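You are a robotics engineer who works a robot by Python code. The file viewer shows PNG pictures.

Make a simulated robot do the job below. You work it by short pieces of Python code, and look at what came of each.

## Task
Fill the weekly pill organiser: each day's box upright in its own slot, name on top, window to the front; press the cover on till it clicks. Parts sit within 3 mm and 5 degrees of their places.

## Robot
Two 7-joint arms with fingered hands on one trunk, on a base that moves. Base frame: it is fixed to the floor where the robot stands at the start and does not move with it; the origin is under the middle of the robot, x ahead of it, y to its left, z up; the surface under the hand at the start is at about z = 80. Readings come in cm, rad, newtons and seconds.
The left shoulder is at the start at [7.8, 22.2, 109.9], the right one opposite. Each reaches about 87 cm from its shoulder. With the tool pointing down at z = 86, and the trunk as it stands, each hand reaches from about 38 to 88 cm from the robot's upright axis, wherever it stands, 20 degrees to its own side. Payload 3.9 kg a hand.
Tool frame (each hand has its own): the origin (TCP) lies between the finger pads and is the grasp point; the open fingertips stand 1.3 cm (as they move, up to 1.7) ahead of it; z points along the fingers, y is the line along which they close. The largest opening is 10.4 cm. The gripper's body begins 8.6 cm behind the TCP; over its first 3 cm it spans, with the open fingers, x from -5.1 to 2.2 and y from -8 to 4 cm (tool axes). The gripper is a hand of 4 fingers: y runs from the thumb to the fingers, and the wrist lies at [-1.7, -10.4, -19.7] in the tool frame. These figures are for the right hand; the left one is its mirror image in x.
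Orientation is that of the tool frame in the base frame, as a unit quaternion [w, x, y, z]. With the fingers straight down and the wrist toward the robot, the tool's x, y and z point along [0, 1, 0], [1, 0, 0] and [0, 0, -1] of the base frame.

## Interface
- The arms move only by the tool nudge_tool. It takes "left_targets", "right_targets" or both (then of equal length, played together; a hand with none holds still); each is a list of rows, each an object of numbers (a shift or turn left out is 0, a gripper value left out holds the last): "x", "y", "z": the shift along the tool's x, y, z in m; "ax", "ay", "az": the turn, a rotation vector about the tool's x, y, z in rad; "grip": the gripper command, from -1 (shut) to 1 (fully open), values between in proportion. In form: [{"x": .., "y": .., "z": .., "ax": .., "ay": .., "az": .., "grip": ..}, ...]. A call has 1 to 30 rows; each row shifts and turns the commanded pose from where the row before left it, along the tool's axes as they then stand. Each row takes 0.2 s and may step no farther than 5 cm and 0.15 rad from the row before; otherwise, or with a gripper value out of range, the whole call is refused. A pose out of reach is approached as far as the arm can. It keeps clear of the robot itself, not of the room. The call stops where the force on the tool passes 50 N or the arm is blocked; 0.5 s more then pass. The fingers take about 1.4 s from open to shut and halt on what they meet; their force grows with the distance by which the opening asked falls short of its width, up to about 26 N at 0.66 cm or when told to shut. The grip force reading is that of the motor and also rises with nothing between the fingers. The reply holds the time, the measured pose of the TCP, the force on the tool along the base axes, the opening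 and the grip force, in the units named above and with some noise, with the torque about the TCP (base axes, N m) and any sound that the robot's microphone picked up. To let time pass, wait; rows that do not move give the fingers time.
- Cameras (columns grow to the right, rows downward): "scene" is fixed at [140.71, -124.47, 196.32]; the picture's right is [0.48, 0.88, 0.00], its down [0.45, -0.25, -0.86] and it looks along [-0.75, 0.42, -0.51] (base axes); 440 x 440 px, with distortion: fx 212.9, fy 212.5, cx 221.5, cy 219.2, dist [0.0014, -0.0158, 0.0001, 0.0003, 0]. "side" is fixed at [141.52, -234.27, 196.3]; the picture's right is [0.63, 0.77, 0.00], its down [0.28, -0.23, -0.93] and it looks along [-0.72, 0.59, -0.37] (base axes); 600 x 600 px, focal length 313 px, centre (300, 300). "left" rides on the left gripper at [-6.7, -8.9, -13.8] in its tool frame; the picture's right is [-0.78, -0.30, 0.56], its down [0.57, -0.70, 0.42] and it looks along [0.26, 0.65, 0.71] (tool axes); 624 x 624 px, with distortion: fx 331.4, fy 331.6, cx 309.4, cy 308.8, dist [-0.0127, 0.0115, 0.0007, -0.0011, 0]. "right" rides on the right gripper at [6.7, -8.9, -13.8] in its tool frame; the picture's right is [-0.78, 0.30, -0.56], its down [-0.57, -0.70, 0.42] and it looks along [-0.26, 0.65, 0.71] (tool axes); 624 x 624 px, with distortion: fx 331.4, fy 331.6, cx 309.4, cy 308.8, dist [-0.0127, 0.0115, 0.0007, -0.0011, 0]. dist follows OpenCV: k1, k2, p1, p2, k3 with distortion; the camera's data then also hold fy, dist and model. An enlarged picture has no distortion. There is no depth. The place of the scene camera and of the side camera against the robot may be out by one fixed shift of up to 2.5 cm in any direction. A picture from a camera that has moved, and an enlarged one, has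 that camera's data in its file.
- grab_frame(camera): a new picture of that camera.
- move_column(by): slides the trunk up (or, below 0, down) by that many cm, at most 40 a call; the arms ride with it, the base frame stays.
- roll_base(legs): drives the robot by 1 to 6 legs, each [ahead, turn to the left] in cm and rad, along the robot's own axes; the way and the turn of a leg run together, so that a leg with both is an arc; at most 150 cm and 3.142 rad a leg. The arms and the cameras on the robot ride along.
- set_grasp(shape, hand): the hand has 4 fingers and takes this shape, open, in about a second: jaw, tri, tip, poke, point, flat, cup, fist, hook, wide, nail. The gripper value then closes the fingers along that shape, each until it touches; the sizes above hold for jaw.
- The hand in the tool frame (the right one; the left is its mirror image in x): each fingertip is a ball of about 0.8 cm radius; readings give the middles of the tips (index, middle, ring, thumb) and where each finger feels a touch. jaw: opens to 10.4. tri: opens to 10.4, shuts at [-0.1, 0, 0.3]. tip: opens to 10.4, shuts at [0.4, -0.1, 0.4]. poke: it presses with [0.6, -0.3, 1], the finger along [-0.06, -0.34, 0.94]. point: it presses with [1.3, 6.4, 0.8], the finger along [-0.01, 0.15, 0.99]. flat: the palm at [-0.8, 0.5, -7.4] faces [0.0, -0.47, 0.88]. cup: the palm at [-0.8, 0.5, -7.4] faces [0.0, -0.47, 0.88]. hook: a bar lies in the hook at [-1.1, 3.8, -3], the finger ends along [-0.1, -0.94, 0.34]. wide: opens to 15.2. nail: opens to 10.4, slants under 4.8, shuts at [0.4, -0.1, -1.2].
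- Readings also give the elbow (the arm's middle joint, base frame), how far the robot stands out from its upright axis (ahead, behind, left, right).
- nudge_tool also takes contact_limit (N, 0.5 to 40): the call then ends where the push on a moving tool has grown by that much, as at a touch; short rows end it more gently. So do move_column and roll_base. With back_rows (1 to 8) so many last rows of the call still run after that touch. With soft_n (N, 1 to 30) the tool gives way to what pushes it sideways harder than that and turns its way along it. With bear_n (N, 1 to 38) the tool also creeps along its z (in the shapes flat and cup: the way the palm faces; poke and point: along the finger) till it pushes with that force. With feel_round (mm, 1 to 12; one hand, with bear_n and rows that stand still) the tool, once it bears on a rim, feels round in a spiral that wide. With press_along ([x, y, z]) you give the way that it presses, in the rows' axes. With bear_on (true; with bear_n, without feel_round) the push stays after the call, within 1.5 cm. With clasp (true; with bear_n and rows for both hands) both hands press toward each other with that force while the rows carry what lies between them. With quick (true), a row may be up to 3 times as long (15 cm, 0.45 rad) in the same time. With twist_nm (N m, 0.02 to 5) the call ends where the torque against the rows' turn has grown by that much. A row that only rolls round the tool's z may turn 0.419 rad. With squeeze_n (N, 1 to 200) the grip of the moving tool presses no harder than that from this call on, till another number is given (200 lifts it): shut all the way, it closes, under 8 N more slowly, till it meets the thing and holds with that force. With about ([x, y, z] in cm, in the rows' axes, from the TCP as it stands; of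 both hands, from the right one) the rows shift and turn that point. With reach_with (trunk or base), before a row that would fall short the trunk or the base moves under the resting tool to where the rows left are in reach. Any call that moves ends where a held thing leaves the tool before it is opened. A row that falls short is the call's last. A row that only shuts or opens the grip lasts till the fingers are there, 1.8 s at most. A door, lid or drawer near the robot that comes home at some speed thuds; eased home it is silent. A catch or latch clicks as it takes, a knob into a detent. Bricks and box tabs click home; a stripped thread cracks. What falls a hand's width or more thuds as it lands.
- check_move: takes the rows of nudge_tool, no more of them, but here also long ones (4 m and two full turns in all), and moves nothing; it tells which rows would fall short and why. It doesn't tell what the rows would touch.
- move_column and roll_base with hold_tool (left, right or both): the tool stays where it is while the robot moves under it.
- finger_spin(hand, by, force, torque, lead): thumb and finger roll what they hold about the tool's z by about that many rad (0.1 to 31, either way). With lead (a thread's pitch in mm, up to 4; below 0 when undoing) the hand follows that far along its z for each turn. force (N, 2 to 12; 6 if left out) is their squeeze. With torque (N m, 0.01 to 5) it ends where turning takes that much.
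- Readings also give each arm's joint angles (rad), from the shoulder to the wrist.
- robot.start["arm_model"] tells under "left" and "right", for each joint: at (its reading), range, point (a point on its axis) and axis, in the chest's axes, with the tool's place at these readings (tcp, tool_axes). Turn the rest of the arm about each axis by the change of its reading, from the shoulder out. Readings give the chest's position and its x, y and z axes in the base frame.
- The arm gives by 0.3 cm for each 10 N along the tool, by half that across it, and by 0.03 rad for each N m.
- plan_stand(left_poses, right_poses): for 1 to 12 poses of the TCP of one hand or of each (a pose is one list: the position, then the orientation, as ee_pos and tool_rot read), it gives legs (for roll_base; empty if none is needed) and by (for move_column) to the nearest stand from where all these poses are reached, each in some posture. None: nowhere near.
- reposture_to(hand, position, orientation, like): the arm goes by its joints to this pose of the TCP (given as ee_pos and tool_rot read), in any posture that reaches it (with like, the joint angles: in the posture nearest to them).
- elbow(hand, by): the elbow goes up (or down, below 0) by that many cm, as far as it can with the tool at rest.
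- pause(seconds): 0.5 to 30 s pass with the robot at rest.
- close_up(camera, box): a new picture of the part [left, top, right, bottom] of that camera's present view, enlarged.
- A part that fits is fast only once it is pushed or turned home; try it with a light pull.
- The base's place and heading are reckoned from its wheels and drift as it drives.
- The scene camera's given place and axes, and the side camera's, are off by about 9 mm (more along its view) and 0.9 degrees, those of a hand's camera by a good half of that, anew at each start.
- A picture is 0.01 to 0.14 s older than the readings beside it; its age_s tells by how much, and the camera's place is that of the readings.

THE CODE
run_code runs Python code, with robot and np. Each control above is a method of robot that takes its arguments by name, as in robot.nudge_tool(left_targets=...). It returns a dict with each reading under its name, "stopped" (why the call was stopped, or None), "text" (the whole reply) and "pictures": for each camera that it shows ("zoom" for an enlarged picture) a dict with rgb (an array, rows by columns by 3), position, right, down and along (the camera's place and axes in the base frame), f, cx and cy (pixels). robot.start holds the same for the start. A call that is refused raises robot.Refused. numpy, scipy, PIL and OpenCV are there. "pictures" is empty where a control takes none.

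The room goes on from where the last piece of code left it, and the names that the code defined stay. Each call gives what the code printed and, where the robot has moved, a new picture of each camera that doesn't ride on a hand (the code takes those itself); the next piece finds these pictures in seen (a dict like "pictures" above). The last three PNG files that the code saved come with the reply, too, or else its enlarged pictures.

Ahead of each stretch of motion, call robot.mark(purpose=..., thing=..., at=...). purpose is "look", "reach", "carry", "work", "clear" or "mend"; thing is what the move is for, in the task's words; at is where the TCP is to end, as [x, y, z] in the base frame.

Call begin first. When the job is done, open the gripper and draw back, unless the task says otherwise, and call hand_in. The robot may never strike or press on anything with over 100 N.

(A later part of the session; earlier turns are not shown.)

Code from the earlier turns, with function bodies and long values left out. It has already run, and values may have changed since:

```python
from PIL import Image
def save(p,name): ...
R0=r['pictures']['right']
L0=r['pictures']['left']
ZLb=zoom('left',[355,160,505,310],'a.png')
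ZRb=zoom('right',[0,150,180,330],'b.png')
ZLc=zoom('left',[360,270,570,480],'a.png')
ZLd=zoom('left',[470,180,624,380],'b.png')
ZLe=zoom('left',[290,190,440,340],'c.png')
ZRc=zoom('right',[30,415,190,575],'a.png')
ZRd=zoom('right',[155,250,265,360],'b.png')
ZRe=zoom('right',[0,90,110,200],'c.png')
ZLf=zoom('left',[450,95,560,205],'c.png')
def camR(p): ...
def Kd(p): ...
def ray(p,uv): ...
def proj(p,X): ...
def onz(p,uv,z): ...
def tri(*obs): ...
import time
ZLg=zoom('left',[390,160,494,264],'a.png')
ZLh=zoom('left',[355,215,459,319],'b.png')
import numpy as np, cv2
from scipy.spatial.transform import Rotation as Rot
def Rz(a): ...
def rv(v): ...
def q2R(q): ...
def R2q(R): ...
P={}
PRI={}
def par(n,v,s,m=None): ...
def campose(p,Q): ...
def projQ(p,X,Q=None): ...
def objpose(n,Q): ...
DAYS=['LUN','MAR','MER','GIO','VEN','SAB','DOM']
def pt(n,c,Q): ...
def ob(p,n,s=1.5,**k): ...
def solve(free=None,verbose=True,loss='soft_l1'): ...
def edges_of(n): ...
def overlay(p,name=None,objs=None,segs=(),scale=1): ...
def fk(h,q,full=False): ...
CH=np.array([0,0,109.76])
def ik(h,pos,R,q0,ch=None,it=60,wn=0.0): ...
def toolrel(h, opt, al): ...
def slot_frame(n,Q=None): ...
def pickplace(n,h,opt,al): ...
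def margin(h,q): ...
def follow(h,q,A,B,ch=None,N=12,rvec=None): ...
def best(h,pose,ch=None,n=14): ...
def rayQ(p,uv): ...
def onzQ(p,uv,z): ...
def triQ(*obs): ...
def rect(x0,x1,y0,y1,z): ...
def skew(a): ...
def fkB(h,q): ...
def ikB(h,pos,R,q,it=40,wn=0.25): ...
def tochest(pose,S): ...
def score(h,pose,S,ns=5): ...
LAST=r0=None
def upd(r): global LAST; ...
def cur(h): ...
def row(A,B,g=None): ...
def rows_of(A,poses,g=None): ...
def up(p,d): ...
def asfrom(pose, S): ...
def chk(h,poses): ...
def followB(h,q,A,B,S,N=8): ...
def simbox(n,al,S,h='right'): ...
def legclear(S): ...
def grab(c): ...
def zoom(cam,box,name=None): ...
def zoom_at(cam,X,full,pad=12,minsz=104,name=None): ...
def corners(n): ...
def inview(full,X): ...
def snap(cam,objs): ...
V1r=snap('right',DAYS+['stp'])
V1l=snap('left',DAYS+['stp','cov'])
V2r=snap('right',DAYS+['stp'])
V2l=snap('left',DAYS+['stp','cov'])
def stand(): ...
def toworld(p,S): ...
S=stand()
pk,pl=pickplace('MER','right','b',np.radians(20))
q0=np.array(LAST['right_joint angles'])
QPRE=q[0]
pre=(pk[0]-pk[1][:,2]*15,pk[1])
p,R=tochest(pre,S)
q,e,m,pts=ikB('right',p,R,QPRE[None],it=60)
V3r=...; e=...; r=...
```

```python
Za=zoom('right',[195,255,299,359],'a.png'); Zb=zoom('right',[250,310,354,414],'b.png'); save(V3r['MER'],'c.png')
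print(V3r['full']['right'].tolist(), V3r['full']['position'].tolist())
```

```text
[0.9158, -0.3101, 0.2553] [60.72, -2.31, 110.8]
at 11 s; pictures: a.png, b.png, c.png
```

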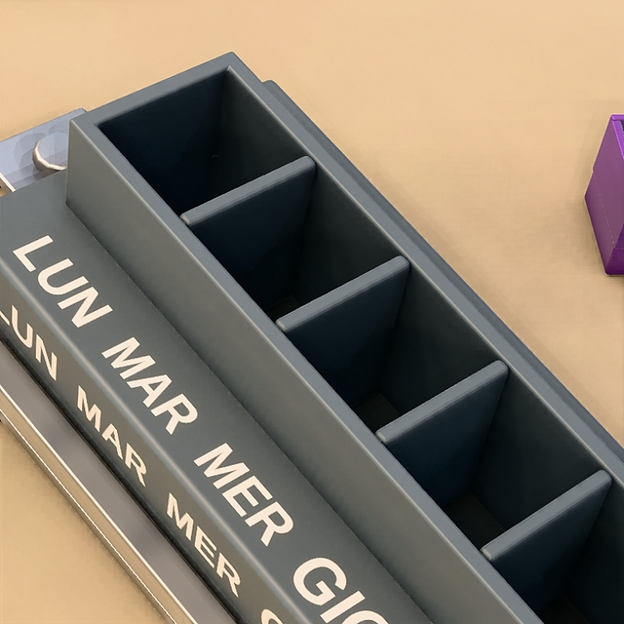

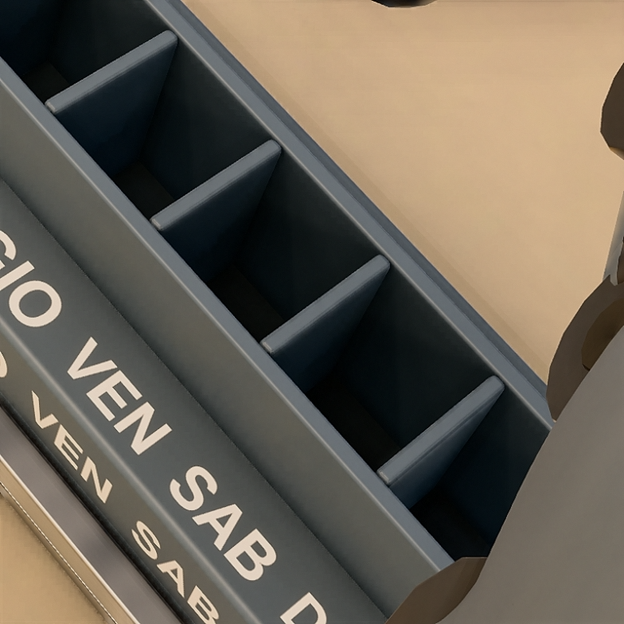

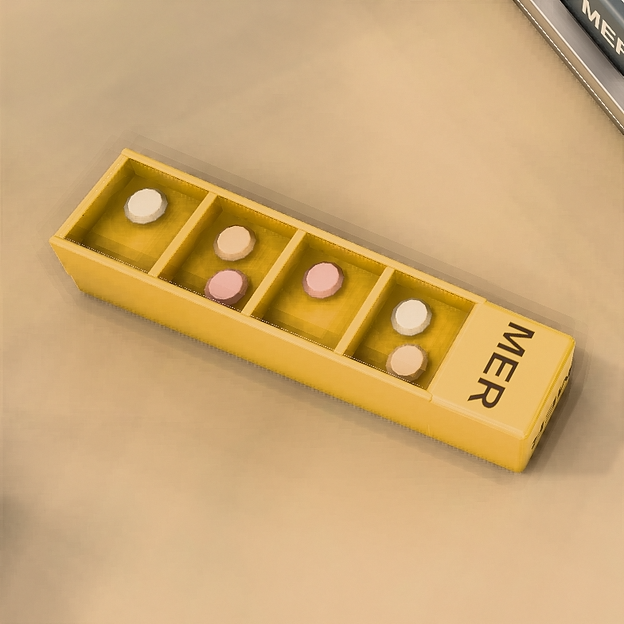

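```python
from scipy.ndimage import map_coordinates, gaussian_filter
from scipy.sparse import lil_matrix
par('slot',[2.7,2.35,2.6],0.3)  # depth,width,pitch
def cub(n,Q):
    if n in DAYS:
        o,R=objpose(n,Q);h=Q['box']/2; return o+[0,0,h[2]],R,h
    if n=='cov':
        o,R=objpose(n,Q);h=Q['cvd']/2; return o+[0,0,h[2]],R,h
    if n[:2]=='h_':   # box held: pose in the tool frame
        v=Q[n]; return v[:3],HELDR[n]@rv(v[3:]),(Q['cvd'] if 'cov' in n else Q['box'])/2
    o,R=objpose('org',Q)
    if n=='blk':
        D,L,H=Q['blk'];z0=Q['stp'][3]; return o+[0,0,(H+z0)/2],R,np.array([D,L,H-z0])/2
    if n in('stp','plt'):
        f,b,L,H=Q[n];z0=Q['plt'][3] if n=='stp' else 0; return o+R@np.array([(f+b)/2,0,(H+z0)/2]),R,np.array([b-f,L,H-z0])/2
    if n[:2]=='s_':
        i=DAYS.index(n[2:]);d,w,pi=Q['slot']; return o+R@np.array([0,(3-i)*pi,Q['blk'][2]]),R,np.array([d/2,w/2,0])
    if n[:2]=='u_':  # box standing in its slot: dx,dy,z of foot, rotvec
        i=DAYS.index(n[2:]);v=Q[n];Rb=R@rv(v[3:])@np.c_[[0,0,1],[0,1,0],[-1,0,0]];h=Q['box']/2
        return o+R@np.array([v[0],(3-i)*Q['slot'][2]+v[1],v[2]])+Rb[:,0]*h[0],Rb,h
HELDR={}
def campose(p,Q,tool=False):
    if '_R' not in p: p['_R']=camR(p)
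    R=p['_R']; d=Q['cam_'+p['cam']]
    o=np.array(p['position'],float)+R@d[:3]; R=R@rv(d[3:])
    if tool:
        c,Rt=p['tool']; return Rt.T@(o-c),Rt.T@R
    if p['cam'] in('scene','side'): o=o+Q['shift']
    k=p.get('key')
    if k is not None:
        e=Q[k]; c=p['tool'][0]; Re=rv(e[3:]); o=c+Re@(o-c)+e[:3]; R=Re@R
    k=p.get('stand')
    if k is not None and k in Q:
        e=Q[k]; Re=Rz(e[2]); c=STC[k]; o=c+Re@(o-c)+[e[0],e[1],0]; R=Re@R
    return o,R
def projC(p,Xc):
    x=Xc[:,0]/Xc[:,2];y=Xc[:,1]/Xc[:,2]
    if p.get('dist') is not None:
        k1,k2,p1,p2,k3=p['dist']; r2=x*x+y*y; g=1+k1*r2+k2*r2*r2+k3*r2**3
        x,y=x*g+2*p1*x*y+p2*(r2+2*x*x), y*g+p1*(r2+2*y*y)+2*p2*x*y
    return np.c_[p['f']*x+p['cx'],p.get('fy',p['f'])*y+p['cy']]
STC={'st0':np.zeros(3),'st1':np.array([10.4,-.45,0])}
par('st0',np.zeros(3),[.4,.4,.006])
CAMT={'right':(np.array([6.7,-8.9,-13.8]),None),'left':(np.array([-6.7,-8.9,-13.8]),None)}
for c,p in(('right',R0),('left',L0)):
    T=np.array(robot.start[c+'_ee_pos']);Rt=q2R(robot.start[c+'_tool_rot']);CAMT[c]=(Rt.T@(p['position']-T),Rt.T@camR(p))
def toolof(p):
    t,Rc=CAMT[p['cam']];Rt=camR(p)@Rc.T; return np.array(p['position'])-Rt@t,Rt
HM=np.zeros((624,624),np.uint8)   # where the open right hand hides the view
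cv2.fillPoly(HM,[np.array([(298,300),(315,270),(400,228),(450,230),(624,310),(624,624),(590,600),(500,510),(465,440),(395,500),(290,540),(250,552),(232,530),(240,490),(290,440),(325,390),(340,340),(345,315),(310,318)])],1)
VIEWS=[]
def addview(pics,key,st,present,sig=(.06,.0015),mask=None,held=None):
    par(key,np.zeros(6),[sig[0]]*3+[sig[1]]*3)
    for p in pics:
        p['key']=key;p['stand']=st;p['tool']=toolof(p);p['present']=list(present)+([held] if held else [])
        p['mask']=(HM if p['cam']=='right' else HM[:,::-1]) if mask is None else mask
        VIEWS.append(p)
ORG=['blk','stp','plt']; SL=['s_'+d for d in DAYS]
def tofull(p,uv):
    if p['f']<340: return uv
    return np.c_[(uv[:,0]-p['cx'])/p['f']*331.4+309.4,(uv[:,1]-p['cy'])/p['f']*331.6+308.8]
def camcub(p,n,Q):
    c,R,h=cub(n,Q);o,Rc=campose(p,Q,n[:2]=='h_'); return Rc.T@(c-o),Rc.T@R,h
def hidden(p,Xc,n,Q):
    out=np.zeros(len(Xc),bool)
    for m in p['present']:
        if m==n or m[:2]=='s_' or (n[:2]=='s_' and m=='blk'): continue
        c,R,h=camcub(p,m,Q);o=-R.T@c;d=Xc@R;hh=h+(0.12 if (m not in ORG or n not in ORG+SL) else -0.02)
        t1=(-hh-o)/d;t2=(hh-o)/d;tn=np.minimum(t1,t2).max(1);tf=np.maximum(t1,t2).min(1)
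        out|=(tn<tf)&(tn<0.999)&(tn>0)
    return out
def vis_edges(p,n,Q):
    c,R,h=camcub(p,n,Q);o=-R.T@c;E=[]
    for a in range(3):
        j,k=[(1,2),(0,2),(0,1)][a]
        for sj in(-1,1):
            for sk in(-1,1):
                fj=sj*o[j]>h[j];fk_=sk*o[k]>h[k]
                if n[:2]=='s_':
                    if a==2 or sk<0 or not fj: continue   # near rims only: sharp against the dark
                elif not(fj or fk_): continue
                if n in ORG and a!=2 and sk<0: continue
                if n=='plt' and (a==2 or fj): continue
                if 'cov' in n and a!=2 and sk<0 and False: continue
                E.append((a,j,sj,k,sk,(fj!=fk_) or n[:2]=='s_'))
    return E,c,R,h
def measure(p,rad,Q=None,objs=None):
    Q=P if Q is None else Q
    if '_lab' not in p: p['_lab']=[gaussian_filter(ch.astype(float),0.8) for ch in cv2.split(cv2.cvtColor(p['rgb'],cv2.COLOR_RGB2LAB))]
    W=p['rgb'].shape[0];M=[]
    for n in (objs or p['present']):
        E,c,R,h=vis_edges(p,n,Q)
        if c[2]<3: continue
        U=[];NN=[];DD=[];SG=[]
        for a,j,sj,k,sk,sil in E:
            e=np.zeros((2,3));e[:,j]=sj;e[:,k]=sk;e[:,a]=(-1,1);Xe=c+(e*h)@R.T
            if Xe[:,2].min()<3: continue
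            uv=projC(p,Xe);Lp=np.linalg.norm(uv[1]-uv[0])
            if Lp<14: continue
            ns=int(np.clip(Lp/28,1,40));ts=(np.arange(ns)+.5)/ns*1.7-.85
            u=np.tile(e[0],(ns,1));u[:,a]=ts;Xc=c+(u*h)@R.T;x=projC(p,Xc)
            tg=(uv[1]-uv[0])/Lp;nr=np.array([-tg[1],tg[0]]);pxcm=p['f']/Xc[:,2].mean();r=max(2.5,rad*pxcm)
            ok=((x>r+6)&(x<W-r-6)).all(1)&~hidden(p,Xc,n,Q)
            xf=np.clip(np.round(tofull(p,x)),0,623).astype(int);ok&=p['mask'][xf[:,1],xf[:,0]]==0
            hl=min(9,Lp*.8/ns/2);s=np.arange(-r-1,r+1.01,.5);tt=np.linspace(-hl,hl,9)
            for i in np.where(ok)[0]:
                G=x[i]+s[:,None,None]*nr+tt[None,:,None]*tg
                pr=np.array([map_coordinates(ch,[G[...,1],G[...,0]],order=1).mean(1) for ch in p['_lab']])
                g=np.gradient(pr,.5,axis=1);g=np.sqrt((g*np.array([1,1.8,1.8])[:,None])**2).__pow__(2).sum(0)**.5
                gw=g*np.exp(-.5*(s/r)**2);m=np.argmax(gw[2:-2])+2
                if g[m]<1.6 or g[m]<max(g[m-1],g[m+1])*0.98: continue
                den=g[m-1]-2*g[m]+g[m+1];off=s[m]+(np.clip(.5*(g[m-1]-g[m+1])/den,-1,1)*.5 if den<0 else 0)
                U.append(u[i]);NN.append(nr);DD.append(x[i]@nr+off);SG.append(np.hypot(.5,(.022 if sil else .04)*pxcm)*max(1,np.sqrt(ns/3)))
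        if U: M.append((n,np.array(U),np.array(NN),np.array(DD),np.array(SG)))
    p['M']=M
def resid(p,Q):
    out=[];cache={}
    for n,U,NN,DD,SG in p['M']:
        t=n[:2]=='h_'
        if t not in cache: cache[t]=campose(p,Q,t)
        o,Rc=cache[t];c,R,h=cub(n,Q);x=projC(p,(c+(U*h)@R.T-o)@Rc);out.append(((x*NN).sum(1)-DD)/SG)
    return np.concatenate(out) if out else np.zeros(0)
def deps(p):
    d={'cam_'+p['cam'],p['key'],p['stand']}
    for m in p['M']:
        n=m[0]
        if n in DAYS: d|={n,'box','zt'}
        elif n=='cov': d|={n,'cvd','zt'}
        elif n[:2]=='h_': d|={n,'box','cvd'}
        else: d|={'org','zt','blk','stp','plt','slot','box',n}
    return d
COV={}
def bundle(views,free=None,it=5,show=()):
    D=[deps(p) for p in views];used=set().union(*D)
    names=[n for n in P if n in used and (free is None or n in free)];idx={};k=0
    for n in names: idx[n]=np.arange(k,k+len(P[n]));k+=len(P[n])
    for _ in range(it):
        A=np.zeros((k,k));b=np.zeros(k);allr=[]
        for n in names: w=1/PRI[n][1]**2;A[idx[n],idx[n]]+=w;b[idx[n]]+=w*(PRI[n][0]-P[n])
        for p,d in zip(views,D):
            r=resid(p,P)
            if not len(r): continue
            allr.append(r);cols=[];J=[]
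            for n in names:
                if n in d:
                    for i in range(len(P[n])):
                        Q=dict(P);v=P[n].copy();v[i]+=1e-4;Q[n]=v;J.append((resid(p,Q)-r)/1e-4);cols.append(idx[n][i])
            if not cols: continue
            J=np.array(J).T;w=1/(1+(r/1.2)**2);A[np.ix_(cols,cols)]+=J.T@(J*w[:,None]);b[cols]-=J.T@(w*r)
        C=np.linalg.inv(A);dx=C@b
        for n in names: P[n]=P[n]+dx[idx[n]];COV[n]=np.sqrt(np.diag(C))[idx[n]]
    allr=np.concatenate(allr);print('n',len(allr),'median |r|',round(float(np.median(np.abs(allr))),2))
    for n in show:
        if n in idx: print(' ',n,np.round(P[n],4 if n[:3]=='cam' else 3).tolist(),'+-',np.round(COV[n],3).tolist())
def draw(p,name=None,scale=1.5,extra=()):
    im=cv2.resize(p['rgb'],None,fx=scale,fy=scale,interpolation=cv2.INTER_CUBIC)
    for n in list(p['present'])+list(extra):
        E,c,R,h=vis_edges(p,n,P)
        if n[:2]=='s_': E=[(0,1,1,2,1,1),(0,1,-1,2,1,1),(1,0,1,2,1,1),(1,0,-1,2,1,1)]
        for a,j,sj,k,sk,sil in E:
            e=np.zeros((30,3));e[:,j]=sj;e[:,k]=sk;e[:,a]=np.linspace(-1,1,30);X=c+(e*h)@R.T
            if X[:,2].min()<2: continue
            x=(projC(p,X)+.5)*scale-.5;hd=hidden(p,X,n,P)
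            if np.abs(x).max()>2e4: continue
            for i in range(0,29,1):
                if not(hd[i] or hd[i+1]) and i%3!=2: cv2.line(im,tuple(np.round(x[i]*16).astype(int).tolist()),tuple(np.round(x[i+1]*16).astype(int).tolist()),(0,255,255),1,cv2.LINE_AA,4)
    if name: Image.fromarray(im).save(name)
    return im
ALL=DAYS+ORG+SL+['cov']
zs=lambda V:[p for k,p in V.items() if k!='full']
addview([ZLb,ZLc,ZLd,ZLe,ZLf,ZLg,ZLh],'k0l','st0',ALL);addview([ZRb,ZRc,ZRd,ZRe],'k0r','st0',ALL)
addview(zs(V1l),'k1l','st0',ALL,(.15,.002));addview(zs(V1r),'k1r','st0',ALL,(.15,.002))
addview(zs(V2l),'k2l','st1',ALL,(.15,.002));addview(zs(V2r),'k2r','st1',ALL,(.15,.002))
addview(zs(V3r)+[Za,Zb],'k3r','st1',ALL)
t0=time.time()
for rad in(.35,.2,.1):
    for p in VIEWS: measure(p,rad)
    bundle(VIEWS,it=3,show=[n for n in P if n not in('cam_scene','cam_side','shift')] if rad==.1 else ())
    print(time.time()-t0)
draw(Za,'a.png');draw(V3r['MER'],'b.png');draw(ZLd,'c.png');
```

```text
n 3953 median |r| 0.56
21.42951774597168
n 3993 median |r| 0.23
41.45348906517029
n 3791 median |r| 0.11
  cam_left [0.5344, 0.2026, -0.3821, -0.0012, 0.0016, 0.0063] +- [0.231, 0.182, 0.178, 0.002, 0.002, 0.003]
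  cam_right [-0.0376, -0.575, 0.0919, 0.0038, 0.0125, -0.0031] +- [0.172, 0.212, 0.181, 0.002, 0.002, 0.003]
  zt [80.287] +- [0.308]
  box [9.899, 2.161, 2.521] +- [0.04, 0.009, 0.014]
  LUN [45.484, 11.716, 3.856] +- [0.15, 0.133, 0.004]
  SAB [50.44, 3.929, -1.991] +- [0.142, 0.123, 0.004]
  VEN [54.606, -5.789, 0.717] +- [0.142, 0.125, 0.004]
  MER [59.605, 9.53, -0.635] +- [0.154, 0.132, 0.004]
  MAR [75.907, -4.08, 0.03] +- [0.175, 0.158, 0.004]
  DOM [80.81, 21.567, -0.078] +- [0.214, 0.183, 0.004]
  GIO [68.154, 33.955, 0.331] +- [0.214, 0.191, 0.004]
  org [70.626, 14.054, 0.439] +- [0.178, 0.152, 0.004]
  blk [3.03, 18.499, 4.804] +- [0.016, 0.075, 0.024]
  stp [-3.425, 3.179, 19.892, 2.639] +- [0.018, 0.018, 0.08, 0.021]
  plt [-4.3, 3.941, 21.343, 0.833] +- [1.996, 0.026, 0.088, 0.033]
  cov [47.694, 21.483, 1.953] +- [0.165, 0.151, 0.004]
  cvd [4.019, 19.163, 8.885] +- [0.019, 0.078, 0.043]
  slot [3.027, 2.319, 2.591] +- [0.016, 0.013, 0.01]
  st0 [-0.064, -0.008, 0.001] +- [0.101, 0.134, 0.001]
  k0l [-0.001, 0.0, -0.001, 0.0, 0.001, -0.0] +- [0.054, 0.054, 0.055, 0.001, 0.001, 0.001]
  k0r [0.003, -0.013, -0.008, -0.0, 0.0, -0.0] +- [0.054, 0.054, 0.046, 0.001, 0.001, 0.001]
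  k1l [-0.065, 0.02, -0.055, -0.001, -0.0, -0.001] +- [0.061, 0.06, 0.082, 0.001, 0.001, 0.001]
  k1r [0.04, 0.058, -0.026, 0.0, -0.001, 0.001] +- [0.07, 0.067, 0.09, 0.001, 0.001, 0.001]
  k2l [-0.02, -0.074, 0.043, 0.0, -0.002, 0.001] +- [0.11, 0.111, 0.081, 0.001, 0.001, 0.001]
  k2r [-0.011, 0.074, 0.014, 0.001, 0.0, -0.001] +- [0.115, 0.113, 0.103, 0.002, 0.002, 0.002]
  k3r [0.007, 0.0, 0.012, -0.001, -0.001, -0.0] +- [0.058, 0.059, 0.05, 0.001, 0.001, 0.001]
61.94955277442932
at 11 s; pictures: a.png, b.png, c.png
```

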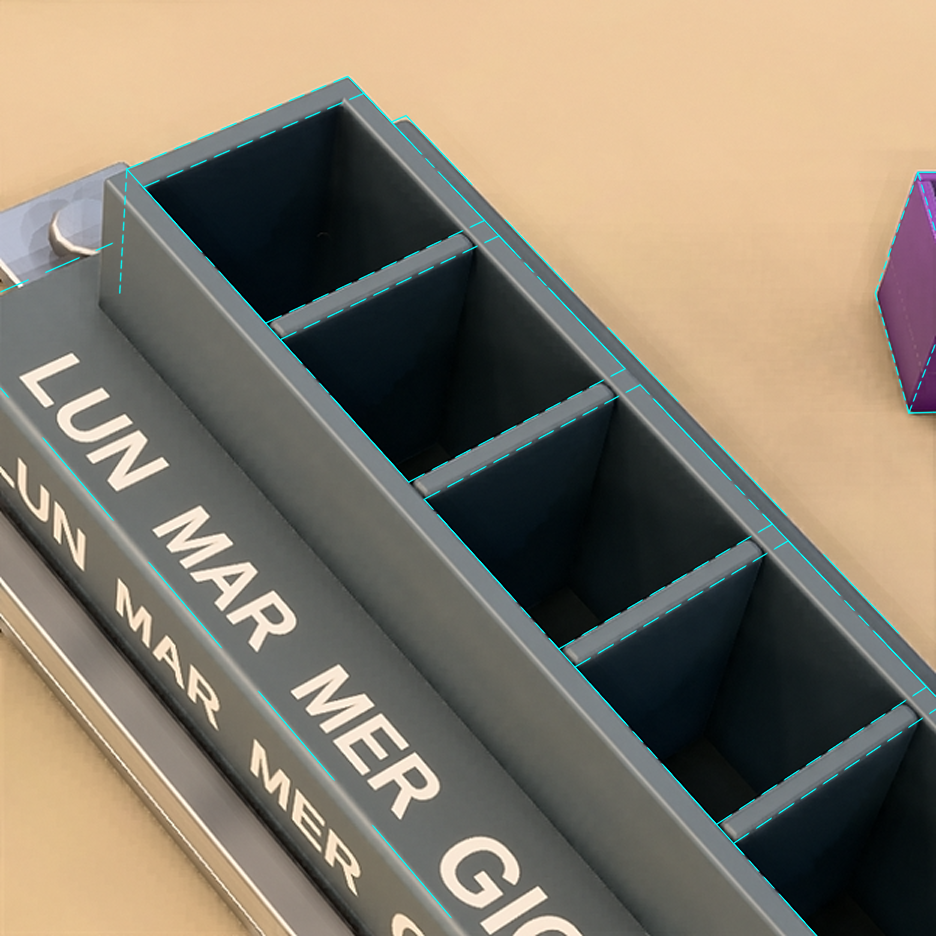

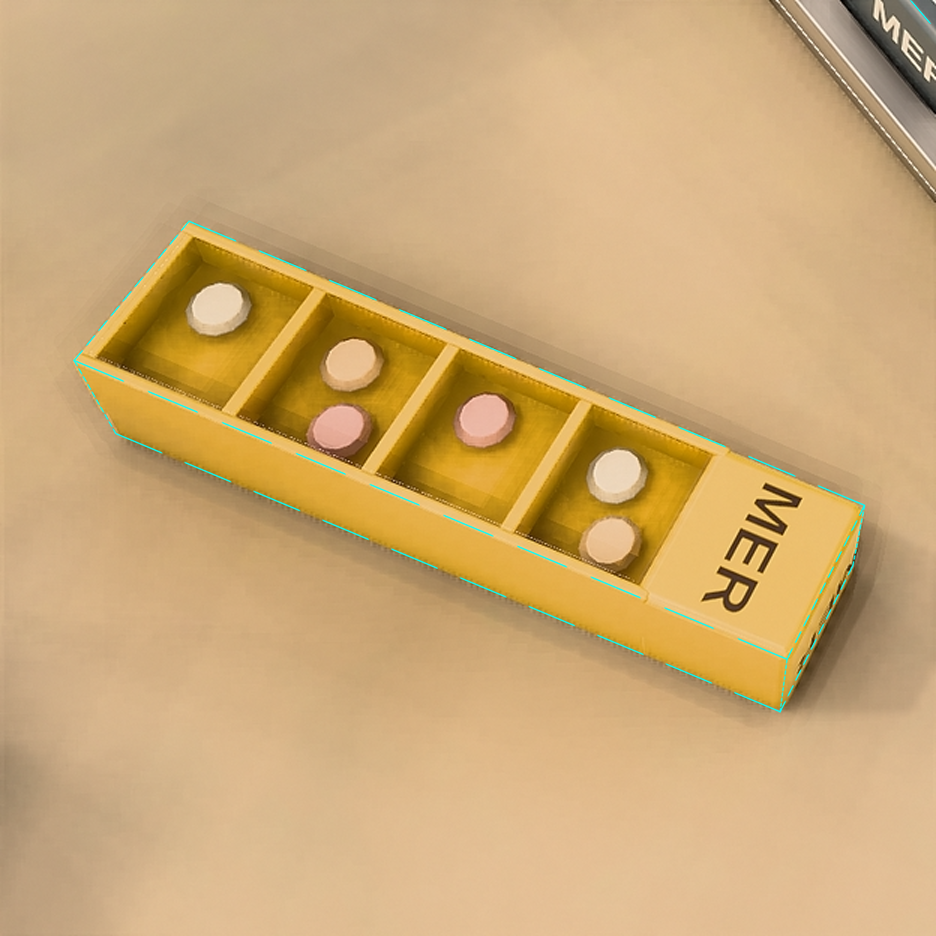

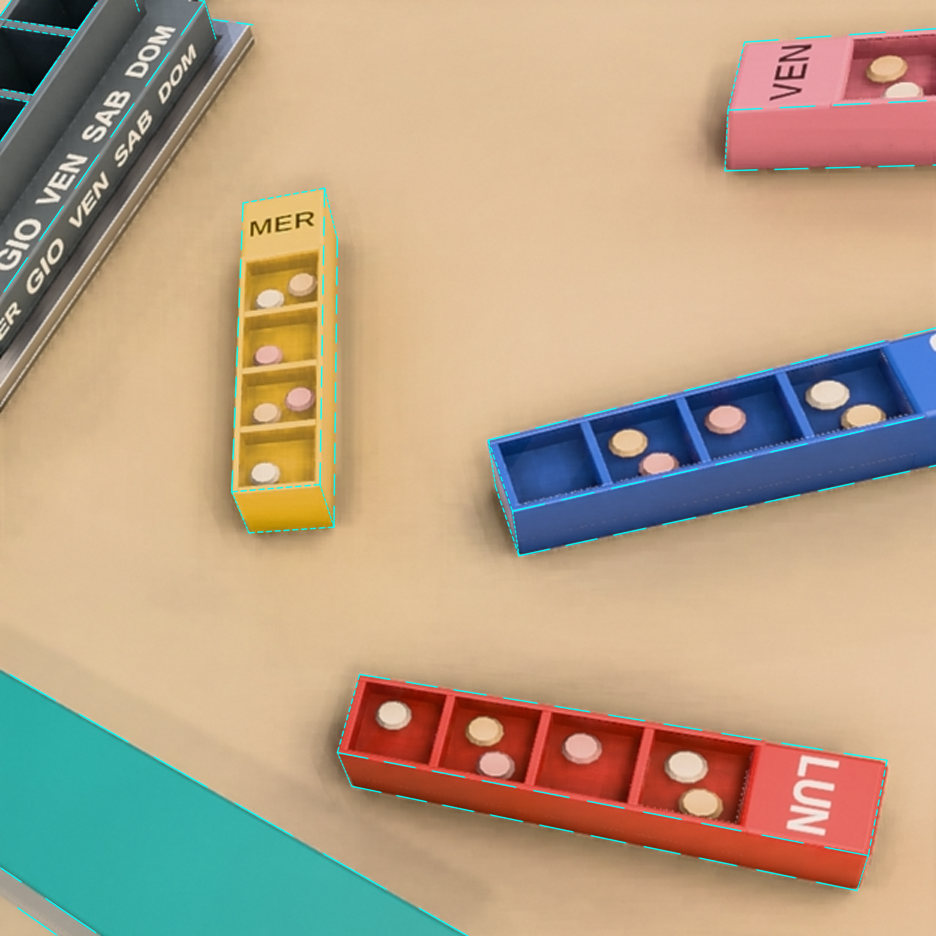

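```python
par('stp',[3.32,19.9,2.6],1.0); par('plt',[4.1,21.35,0.82],1.0); par('blk',[3.32,18.5,4.8],1.0); par('slot',[2.72,2.32,2.6],0.3)
P['org']=P['org']-np.array([0.905*.13,0.425*.13,0])
_cub0=cub
def cub(n,Q):
    if n in ORG:
        o,R=objpose('org',Q)
        if n=='blk': D,L,H=Q['blk'];z0=Q['stp'][2]
        else: D,L,H=Q[n];D=2*D;z0=Q['plt'][2] if n=='stp' else 0
        return o+[0,0,(H+z0)/2],R,np.array([D,L,H-z0])/2
    return _cub0(n,Q)
def corners(n):
    c,R,h=cub(n,P); return c+(np.array([(a,b,d) for a in(-1,1) for b in(-1,1) for d in(-1,1)])*h)@R.T
_ve0=vis_edges
def vis_edges(p,n,Q):
    E,c,R,h=_ve0(p,n,Q)
    if n=='blk': E=[e for e in E if e[5]]
    return E,c,R,h
for rad in(.15,.08):
    for p in VIEWS: measure(p,rad)
    bundle(VIEWS,it=2,show=['cam_right','zt','box','org','blk','stp','plt','slot','MER','cvd'] if rad==.08 else ())
draw(Za,'a.png');draw(ZLh,'b.png');draw(ZRb,'c.png');
for uv in[(380,392),(470,492)]:
    o,v=rayQ(Za,uv); O,R=objpose('org',P); t=(P['slot'][0]/2-R[:,0]@(o-O))/(R[:,0]@v); print('floor corner',R.T@(o+t*v-O))
```

```text
n 3689 median |r| 0.16
n 3685 median |r| 0.11
  cam_right [-0.0171, -0.5716, 0.1305, 0.0035, 0.0111, -0.0031] +- [0.172, 0.212, 0.181, 0.002, 0.002, 0.003]
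  zt [80.284] +- [0.307]
  box [9.918, 2.171, 2.476] +- [0.04, 0.009, 0.013]
  org [70.476, 14.007, 0.44] +- [0.177, 0.151, 0.004]
  blk [3.32, 18.506, 4.773] +- [0.018, 0.074, 0.023]
  stp [3.304, 19.893, 2.637] +- [0.014, 0.08, 0.019]
  plt [4.078, 21.327, 0.807] +- [0.026, 0.087, 0.034]
  slot [2.731, 2.315, 2.591] +- [0.016, 0.013, 0.01]
  MER [59.582, 9.542, -0.634] +- [0.153, 0.132, 0.004]
  cvd [4.021, 19.171, 8.864] +- [0.019, 0.077, 0.044]
floor corner [1.366 3.739 0.986]
floor corner [1.366 1.145 0.961]
at 11 s; pictures: a.png, b.png, c.png
```

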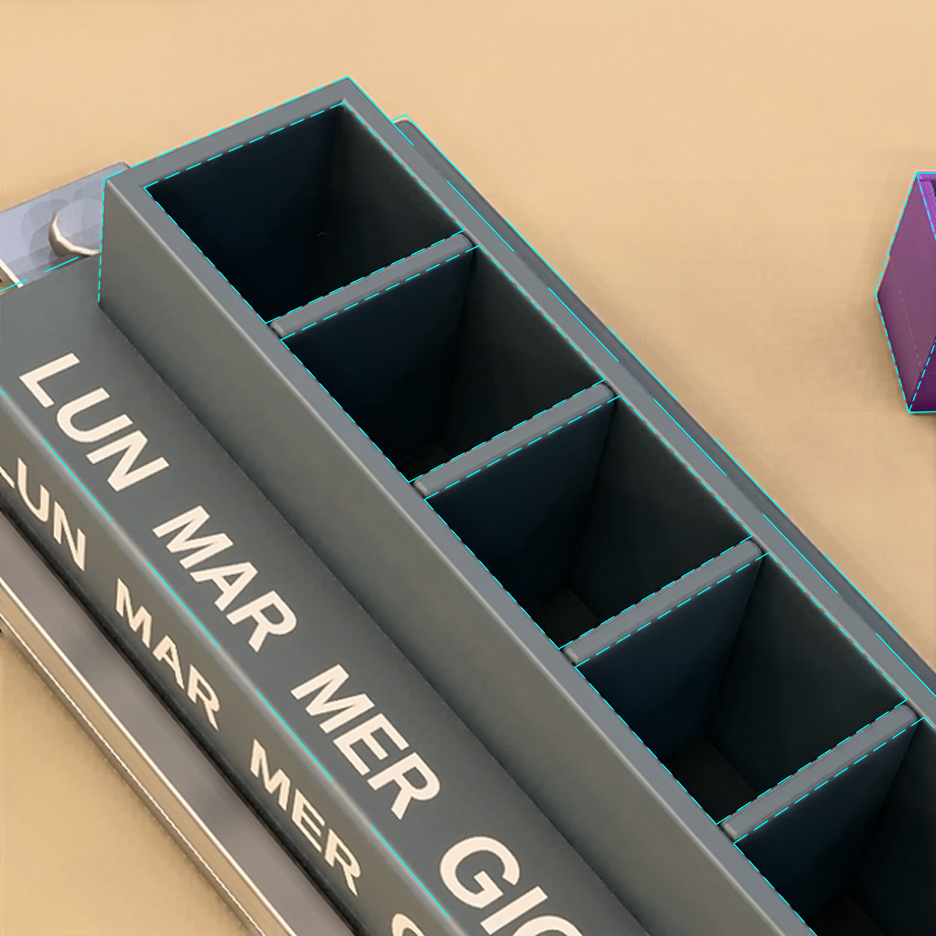

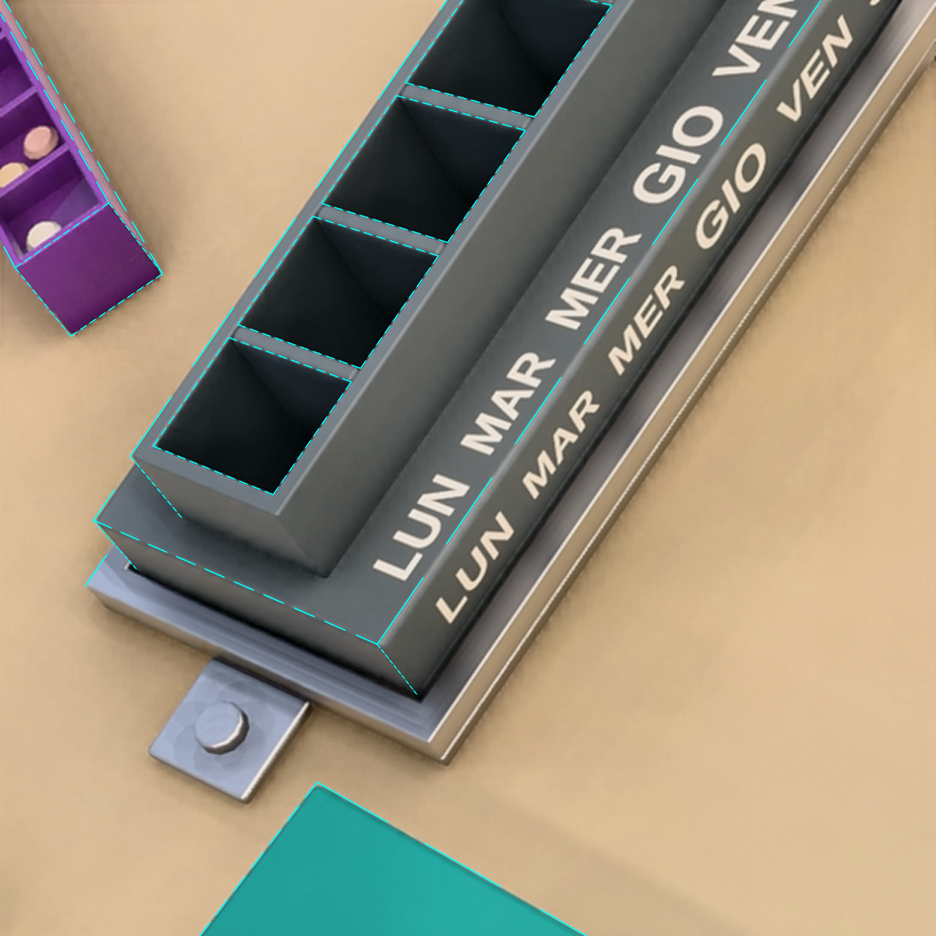

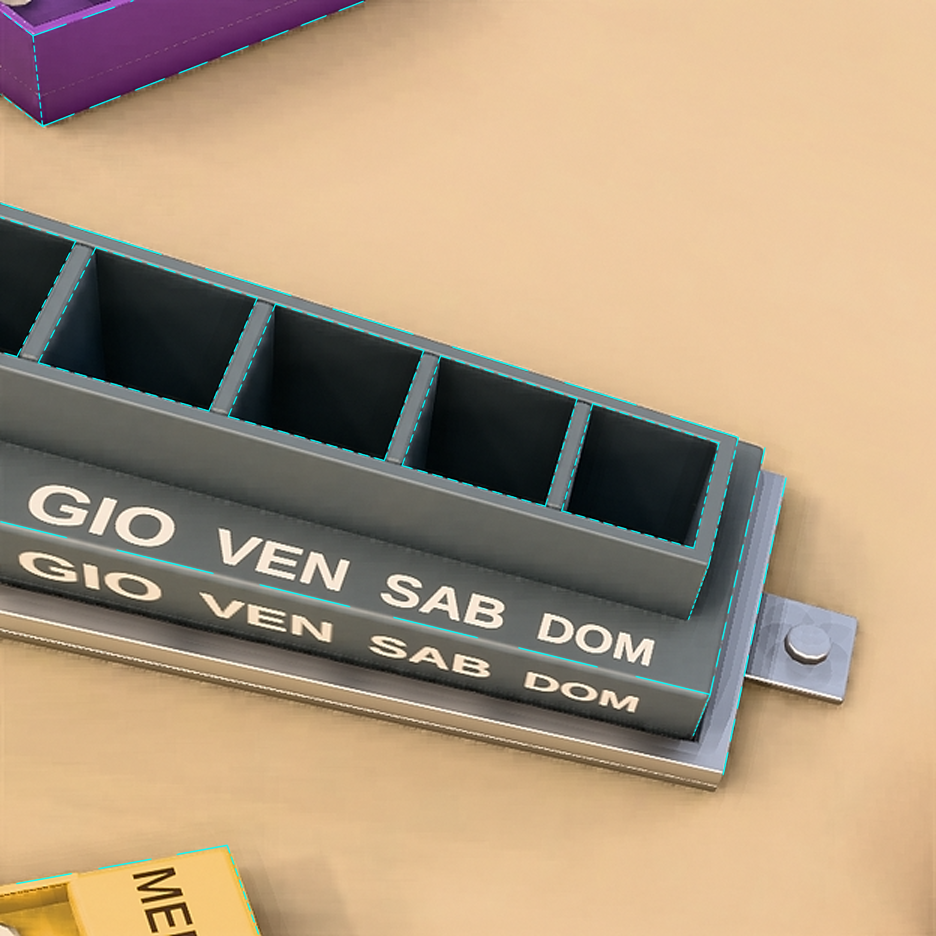

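```python
def drawtips(p,im,scale=1.5,tips=None,which=(0,3)):
    p.setdefault('tool',toolof(p));o,R=campose(p,P,True);tips=LAST['right_fingertips'] if tips is None else tips
    for i in which:
        c=R.T@(np.array(tips[i])-o);d=c/np.linalg.norm(c);a=np.cross(d,[0,1,0]);a/=np.linalg.norm(a);b=np.cross(d,a)
        th=np.linspace(0,2*np.pi,48);X=c+0.8*(np.cos(th)[:,None]*a+np.sin(th)[:,None]*b)
        x=(projC(p,X)+.5)*scale-.5;cv2.polylines(im,[np.round(x*16).astype(np.int32)],True,(0,255,0),1,cv2.LINE_AA,4)
    return im
for nm,box in(('a.png',[280,235,384,339]),('b.png',[215,455,319,559])):
    p=zoom('right',box);im=cv2.resize(p['rgb'],None,fx=1.5,fy=1.5,interpolation=cv2.INTER_CUBIC);Image.fromarray(drawtips(p,im)).save(nm)
```

```text
at 11 s; pictures: a.png, b.png
```

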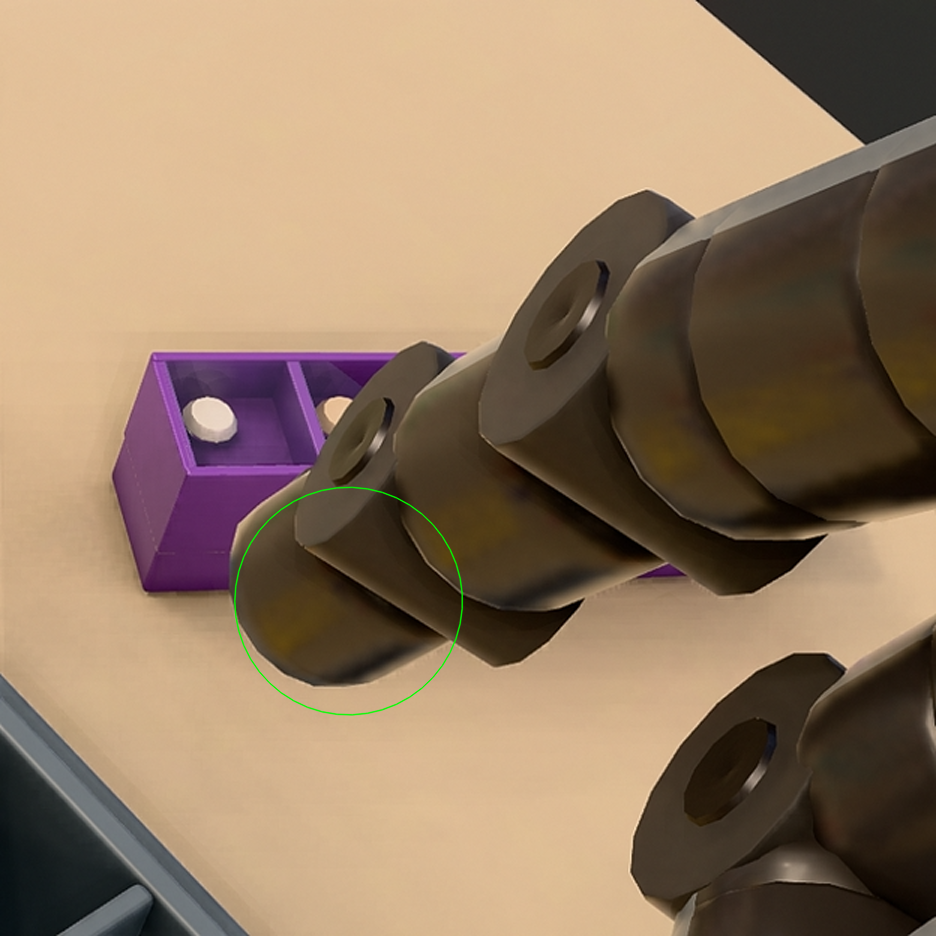

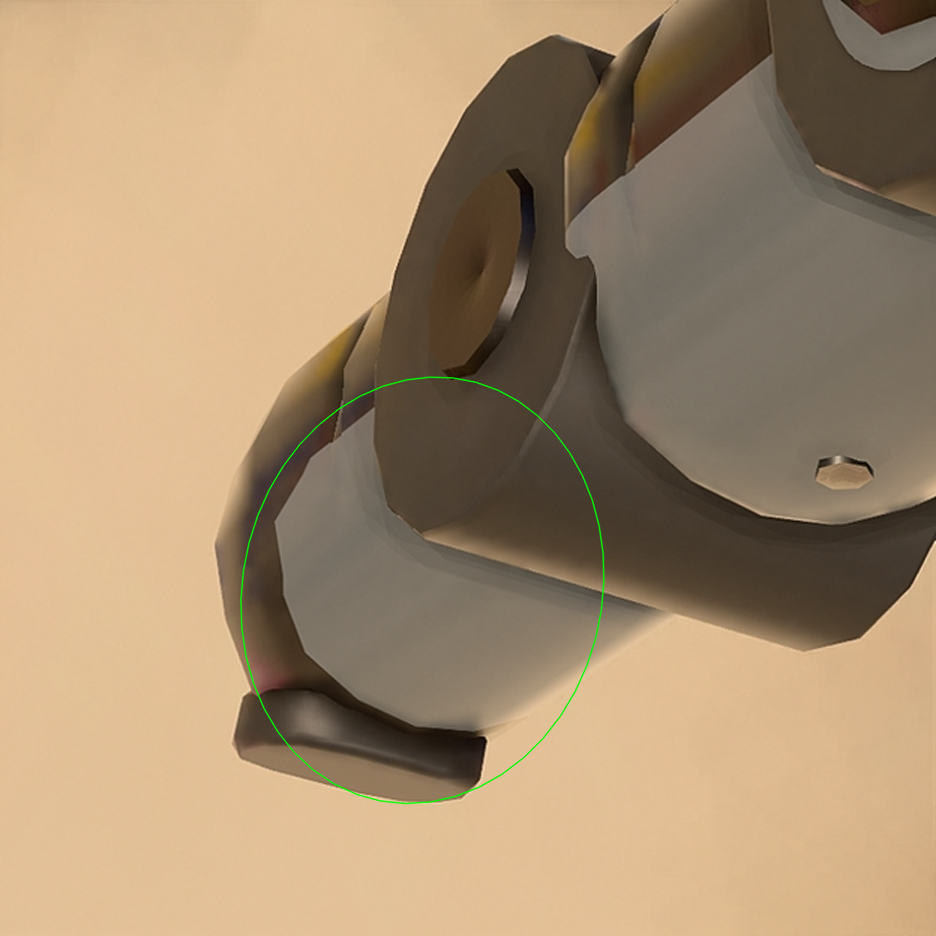

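```python
TIPV=[]
for nm,box,uv,i,sg in(('h_tipI',[280,235,384,339],(335,578),0,4.),('h_tipT',[215,455,319,559],(395,554),3,7.)):
    p=zoom('right',box);p['tool']=toolof(p);p['key']=None;p['stand']=None;p['present']=[]
    par(nm,list(LAST['right_fingertips'][i])+[0,0,0],[.03,.03,.03,1e-3,1e-3,1e-3]);HELDR[nm]=np.eye(3)
    p['M']=[(nm,np.zeros((2,3)),np.eye(2),(np.array(uv)+.5)/1.5-.5,np.array([sg,sg]))];TIPV.append(p)
bundle(VIEWS+TIPV,it=3,show=['cam_right','cam_left','zt','box','org','slot','MER','h_tipI','h_tipT'])
PINCH=np.array([0.45,-0.05,0.35])   # where thumb and index meet a 2.2 cm box, tool frame
def grasp_pose(n,al,end=0.75,hz=1.3):
    c,R,h=cub(n,P);Rt=R@toolrel('right','b',np.radians(al))
    g=c+R@np.array([h[0]-end,0,hz-h[2]]); return g-Rt@PINCH,Rt
def sstep(t): return t*t*(3-2*t)
def path(A,way,vmax=4.0,wmax=0.13,blend=0.35,ease=True):
    # smooth path through waypoints (corners rounded), as a list of poses
    W=[A]+list(way);seg=[]
    for a,b in zip(W[:-1],W[1:]):
        w=Rot.from_matrix(b[1]@a[1].T).as_rotvec();seg.append((b[0]-a[0],w,max(np.linalg.norm(b[0]-a[0])/vmax,np.linalg.norm(w)/wmax,1e-3)))
    T=np.r_[0,np.cumsum([s[2] for s in seg])]
    def at(t):
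        t=np.clip(t,0,T[-1]);i=min(np.searchsorted(T,t,side='right')-1,len(seg)-1);f=(t-T[i])/seg[i][2]
        return W[i][0]+seg[i][0]*f,rv(seg[i][1]*f)@W[i][1]
    def sm(t):
        for i in range(1,len(T)-1):
            r=blend*min(seg[i-1][2],seg[i][2])
            if abs(t-T[i])<r:
                f=(t-T[i]+r)/(2*r);a=at(T[i]-r);m=W[i];b=at(T[i]+r);k0,k2=(1-f)**2,f*f
                lg=lambda X:Rot.from_matrix(X@m[1].T).as_rotvec()
                return m[0]+k0*(a[0]-m[0])+k2*(b[0]-m[0]),rv(k0*lg(a[1])+k2*lg(b[1]))@m[1]
        return at(t)
    if ease and T[-1]>1.5:
        n=int(np.ceil(T[-1]+1));v=np.ones(n);v[0]=v[-1]=.5
    else: v=np.ones(int(np.ceil(T[-1])))
    ts=np.cumsum(v)/v.sum()*T[-1]; return [sm(t) for t in ts]
CMD={'right':None}
def brief(r,h='right'):
    print('t',r['t'],'stop',r['stopped'],'pos',r[h+'_ee_pos'],'F',r[h+'_wrist_force'],'gap',r[h+'_finger_gap'],'grip',r[h+'_grasp_force'],'q',np.round(r[h+'_joint angles'],2).tolist())
    for k in r:
        if k not in robot.start and k not in('left_elbow',): print('   ',k,':',r[k])
def perr(a,b): return np.round(a[0]-b[0],2),np.round(Rot.from_matrix(a[1]@b[1].T).as_rotvec(),4)
def go(poses,g=None,start=None,**kw):
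    A=start or CMD['right'] or cur('right');rows=rows_of(A,poses,g);n=int(np.ceil(len(rows)/30));k=int(np.ceil(len(rows)/n))
    for i in range(0,len(rows),k):
        r=upd(robot.nudge_tool(right_targets=rows[i:i+k],**kw))
        if r['stopped']: break
    brief(r);CMD['right']=None if r['stopped'] else poses[-1];print('   err',*perr(cur('right'),poses[-1]));return r
def okmove(poses,start=None):
    A=start or CMD['right'] or cur('right');ps=poses if len(poses)<=30 else [poses[i] for i in np.round(np.linspace(0,len(poses)-1,30)).astype(int)]
    t=robot.check_move(right_targets=rows_of(A,ps))['text'].split('\n')[0];print('check:',t);return 'would fall short' not in t
G=grasp_pose('MER',20);pre2=(G[0]-G[1][:,2]*4.0,G[1]);print(G[0])
CMD['right']=pre
ps=path(pre,[pre2],vmax=3)
robot.mark(purpose='reach',thing='MER box',at=G[0].tolist())
if okmove(ps):
    r=go(ps,g=np.linspace(0.7,-0.1,len(ps)));print(r['right_fingertips'])
    V4=snap('right',['MER','stp']);addview(zs(V4),'k4','st1',ALL)
    Image.fromarray(drawtips(V4['MER'],draw(V4['MER']))).save('a.png');save(V4['full'],'b.png')
```

```text
n 3689 median |r| 0.11
  cam_right [0.0646, -0.4389, 0.1648, 0.0028, 0.0119, -0.0018] +- [0.046, 0.054, 0.093, 0.002, 0.002, 0.002]
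  cam_left [0.59, 0.1627, -0.351, -0.0011, 0.003, 0.0076] +- [0.136, 0.108, 0.125, 0.002, 0.002, 0.002]
  zt [80.173] +- [0.177]
  box [9.934, 2.175, 2.478] +- [0.037, 0.008, 0.012]
  org [70.565, 13.896, 0.438] +- [0.092, 0.093, 0.003]
  slot [2.735, 2.319, 2.595] +- [0.016, 0.012, 0.01]
  MER [59.647, 9.442, -0.636] +- [0.075, 0.082, 0.003]
  h_tipI [1.18, 5.903, 0.327, 0.0, 0.0, 0.0] +- [0.029, 0.03, 0.029, 0.001, 0.001, 0.001]
  h_tipT [0.048, -6.051, 0.104, 0.0, 0.0, 0.0] +- [0.028, 0.029, 0.03, 0.001, 0.001, 0.001]
[63.507  6.657 81.648]
check: every row is in reach
t 12.3 stop None pos [64.46, 6.05, 85.45] F [0.0, 0.6, 0.6] gap 4.59 grip 0.0 q [0.88, 0.26, -1.12, 1.21, 1.34, -0.8, -0.12]
    right joints allow a turn about the tool's z of : [1.92, -0.524]
   err [-0.15  0.2   0.04] [0.006 0.    0.   ]
[[0.92, 2.91, 0.49], [-1.15, -0.51, -4.58], [-3.07, -0.75, -5.48], [0.03, -3.22, 0.37]]
at 13 s; pictures: scene, side, a.png, b.png
```

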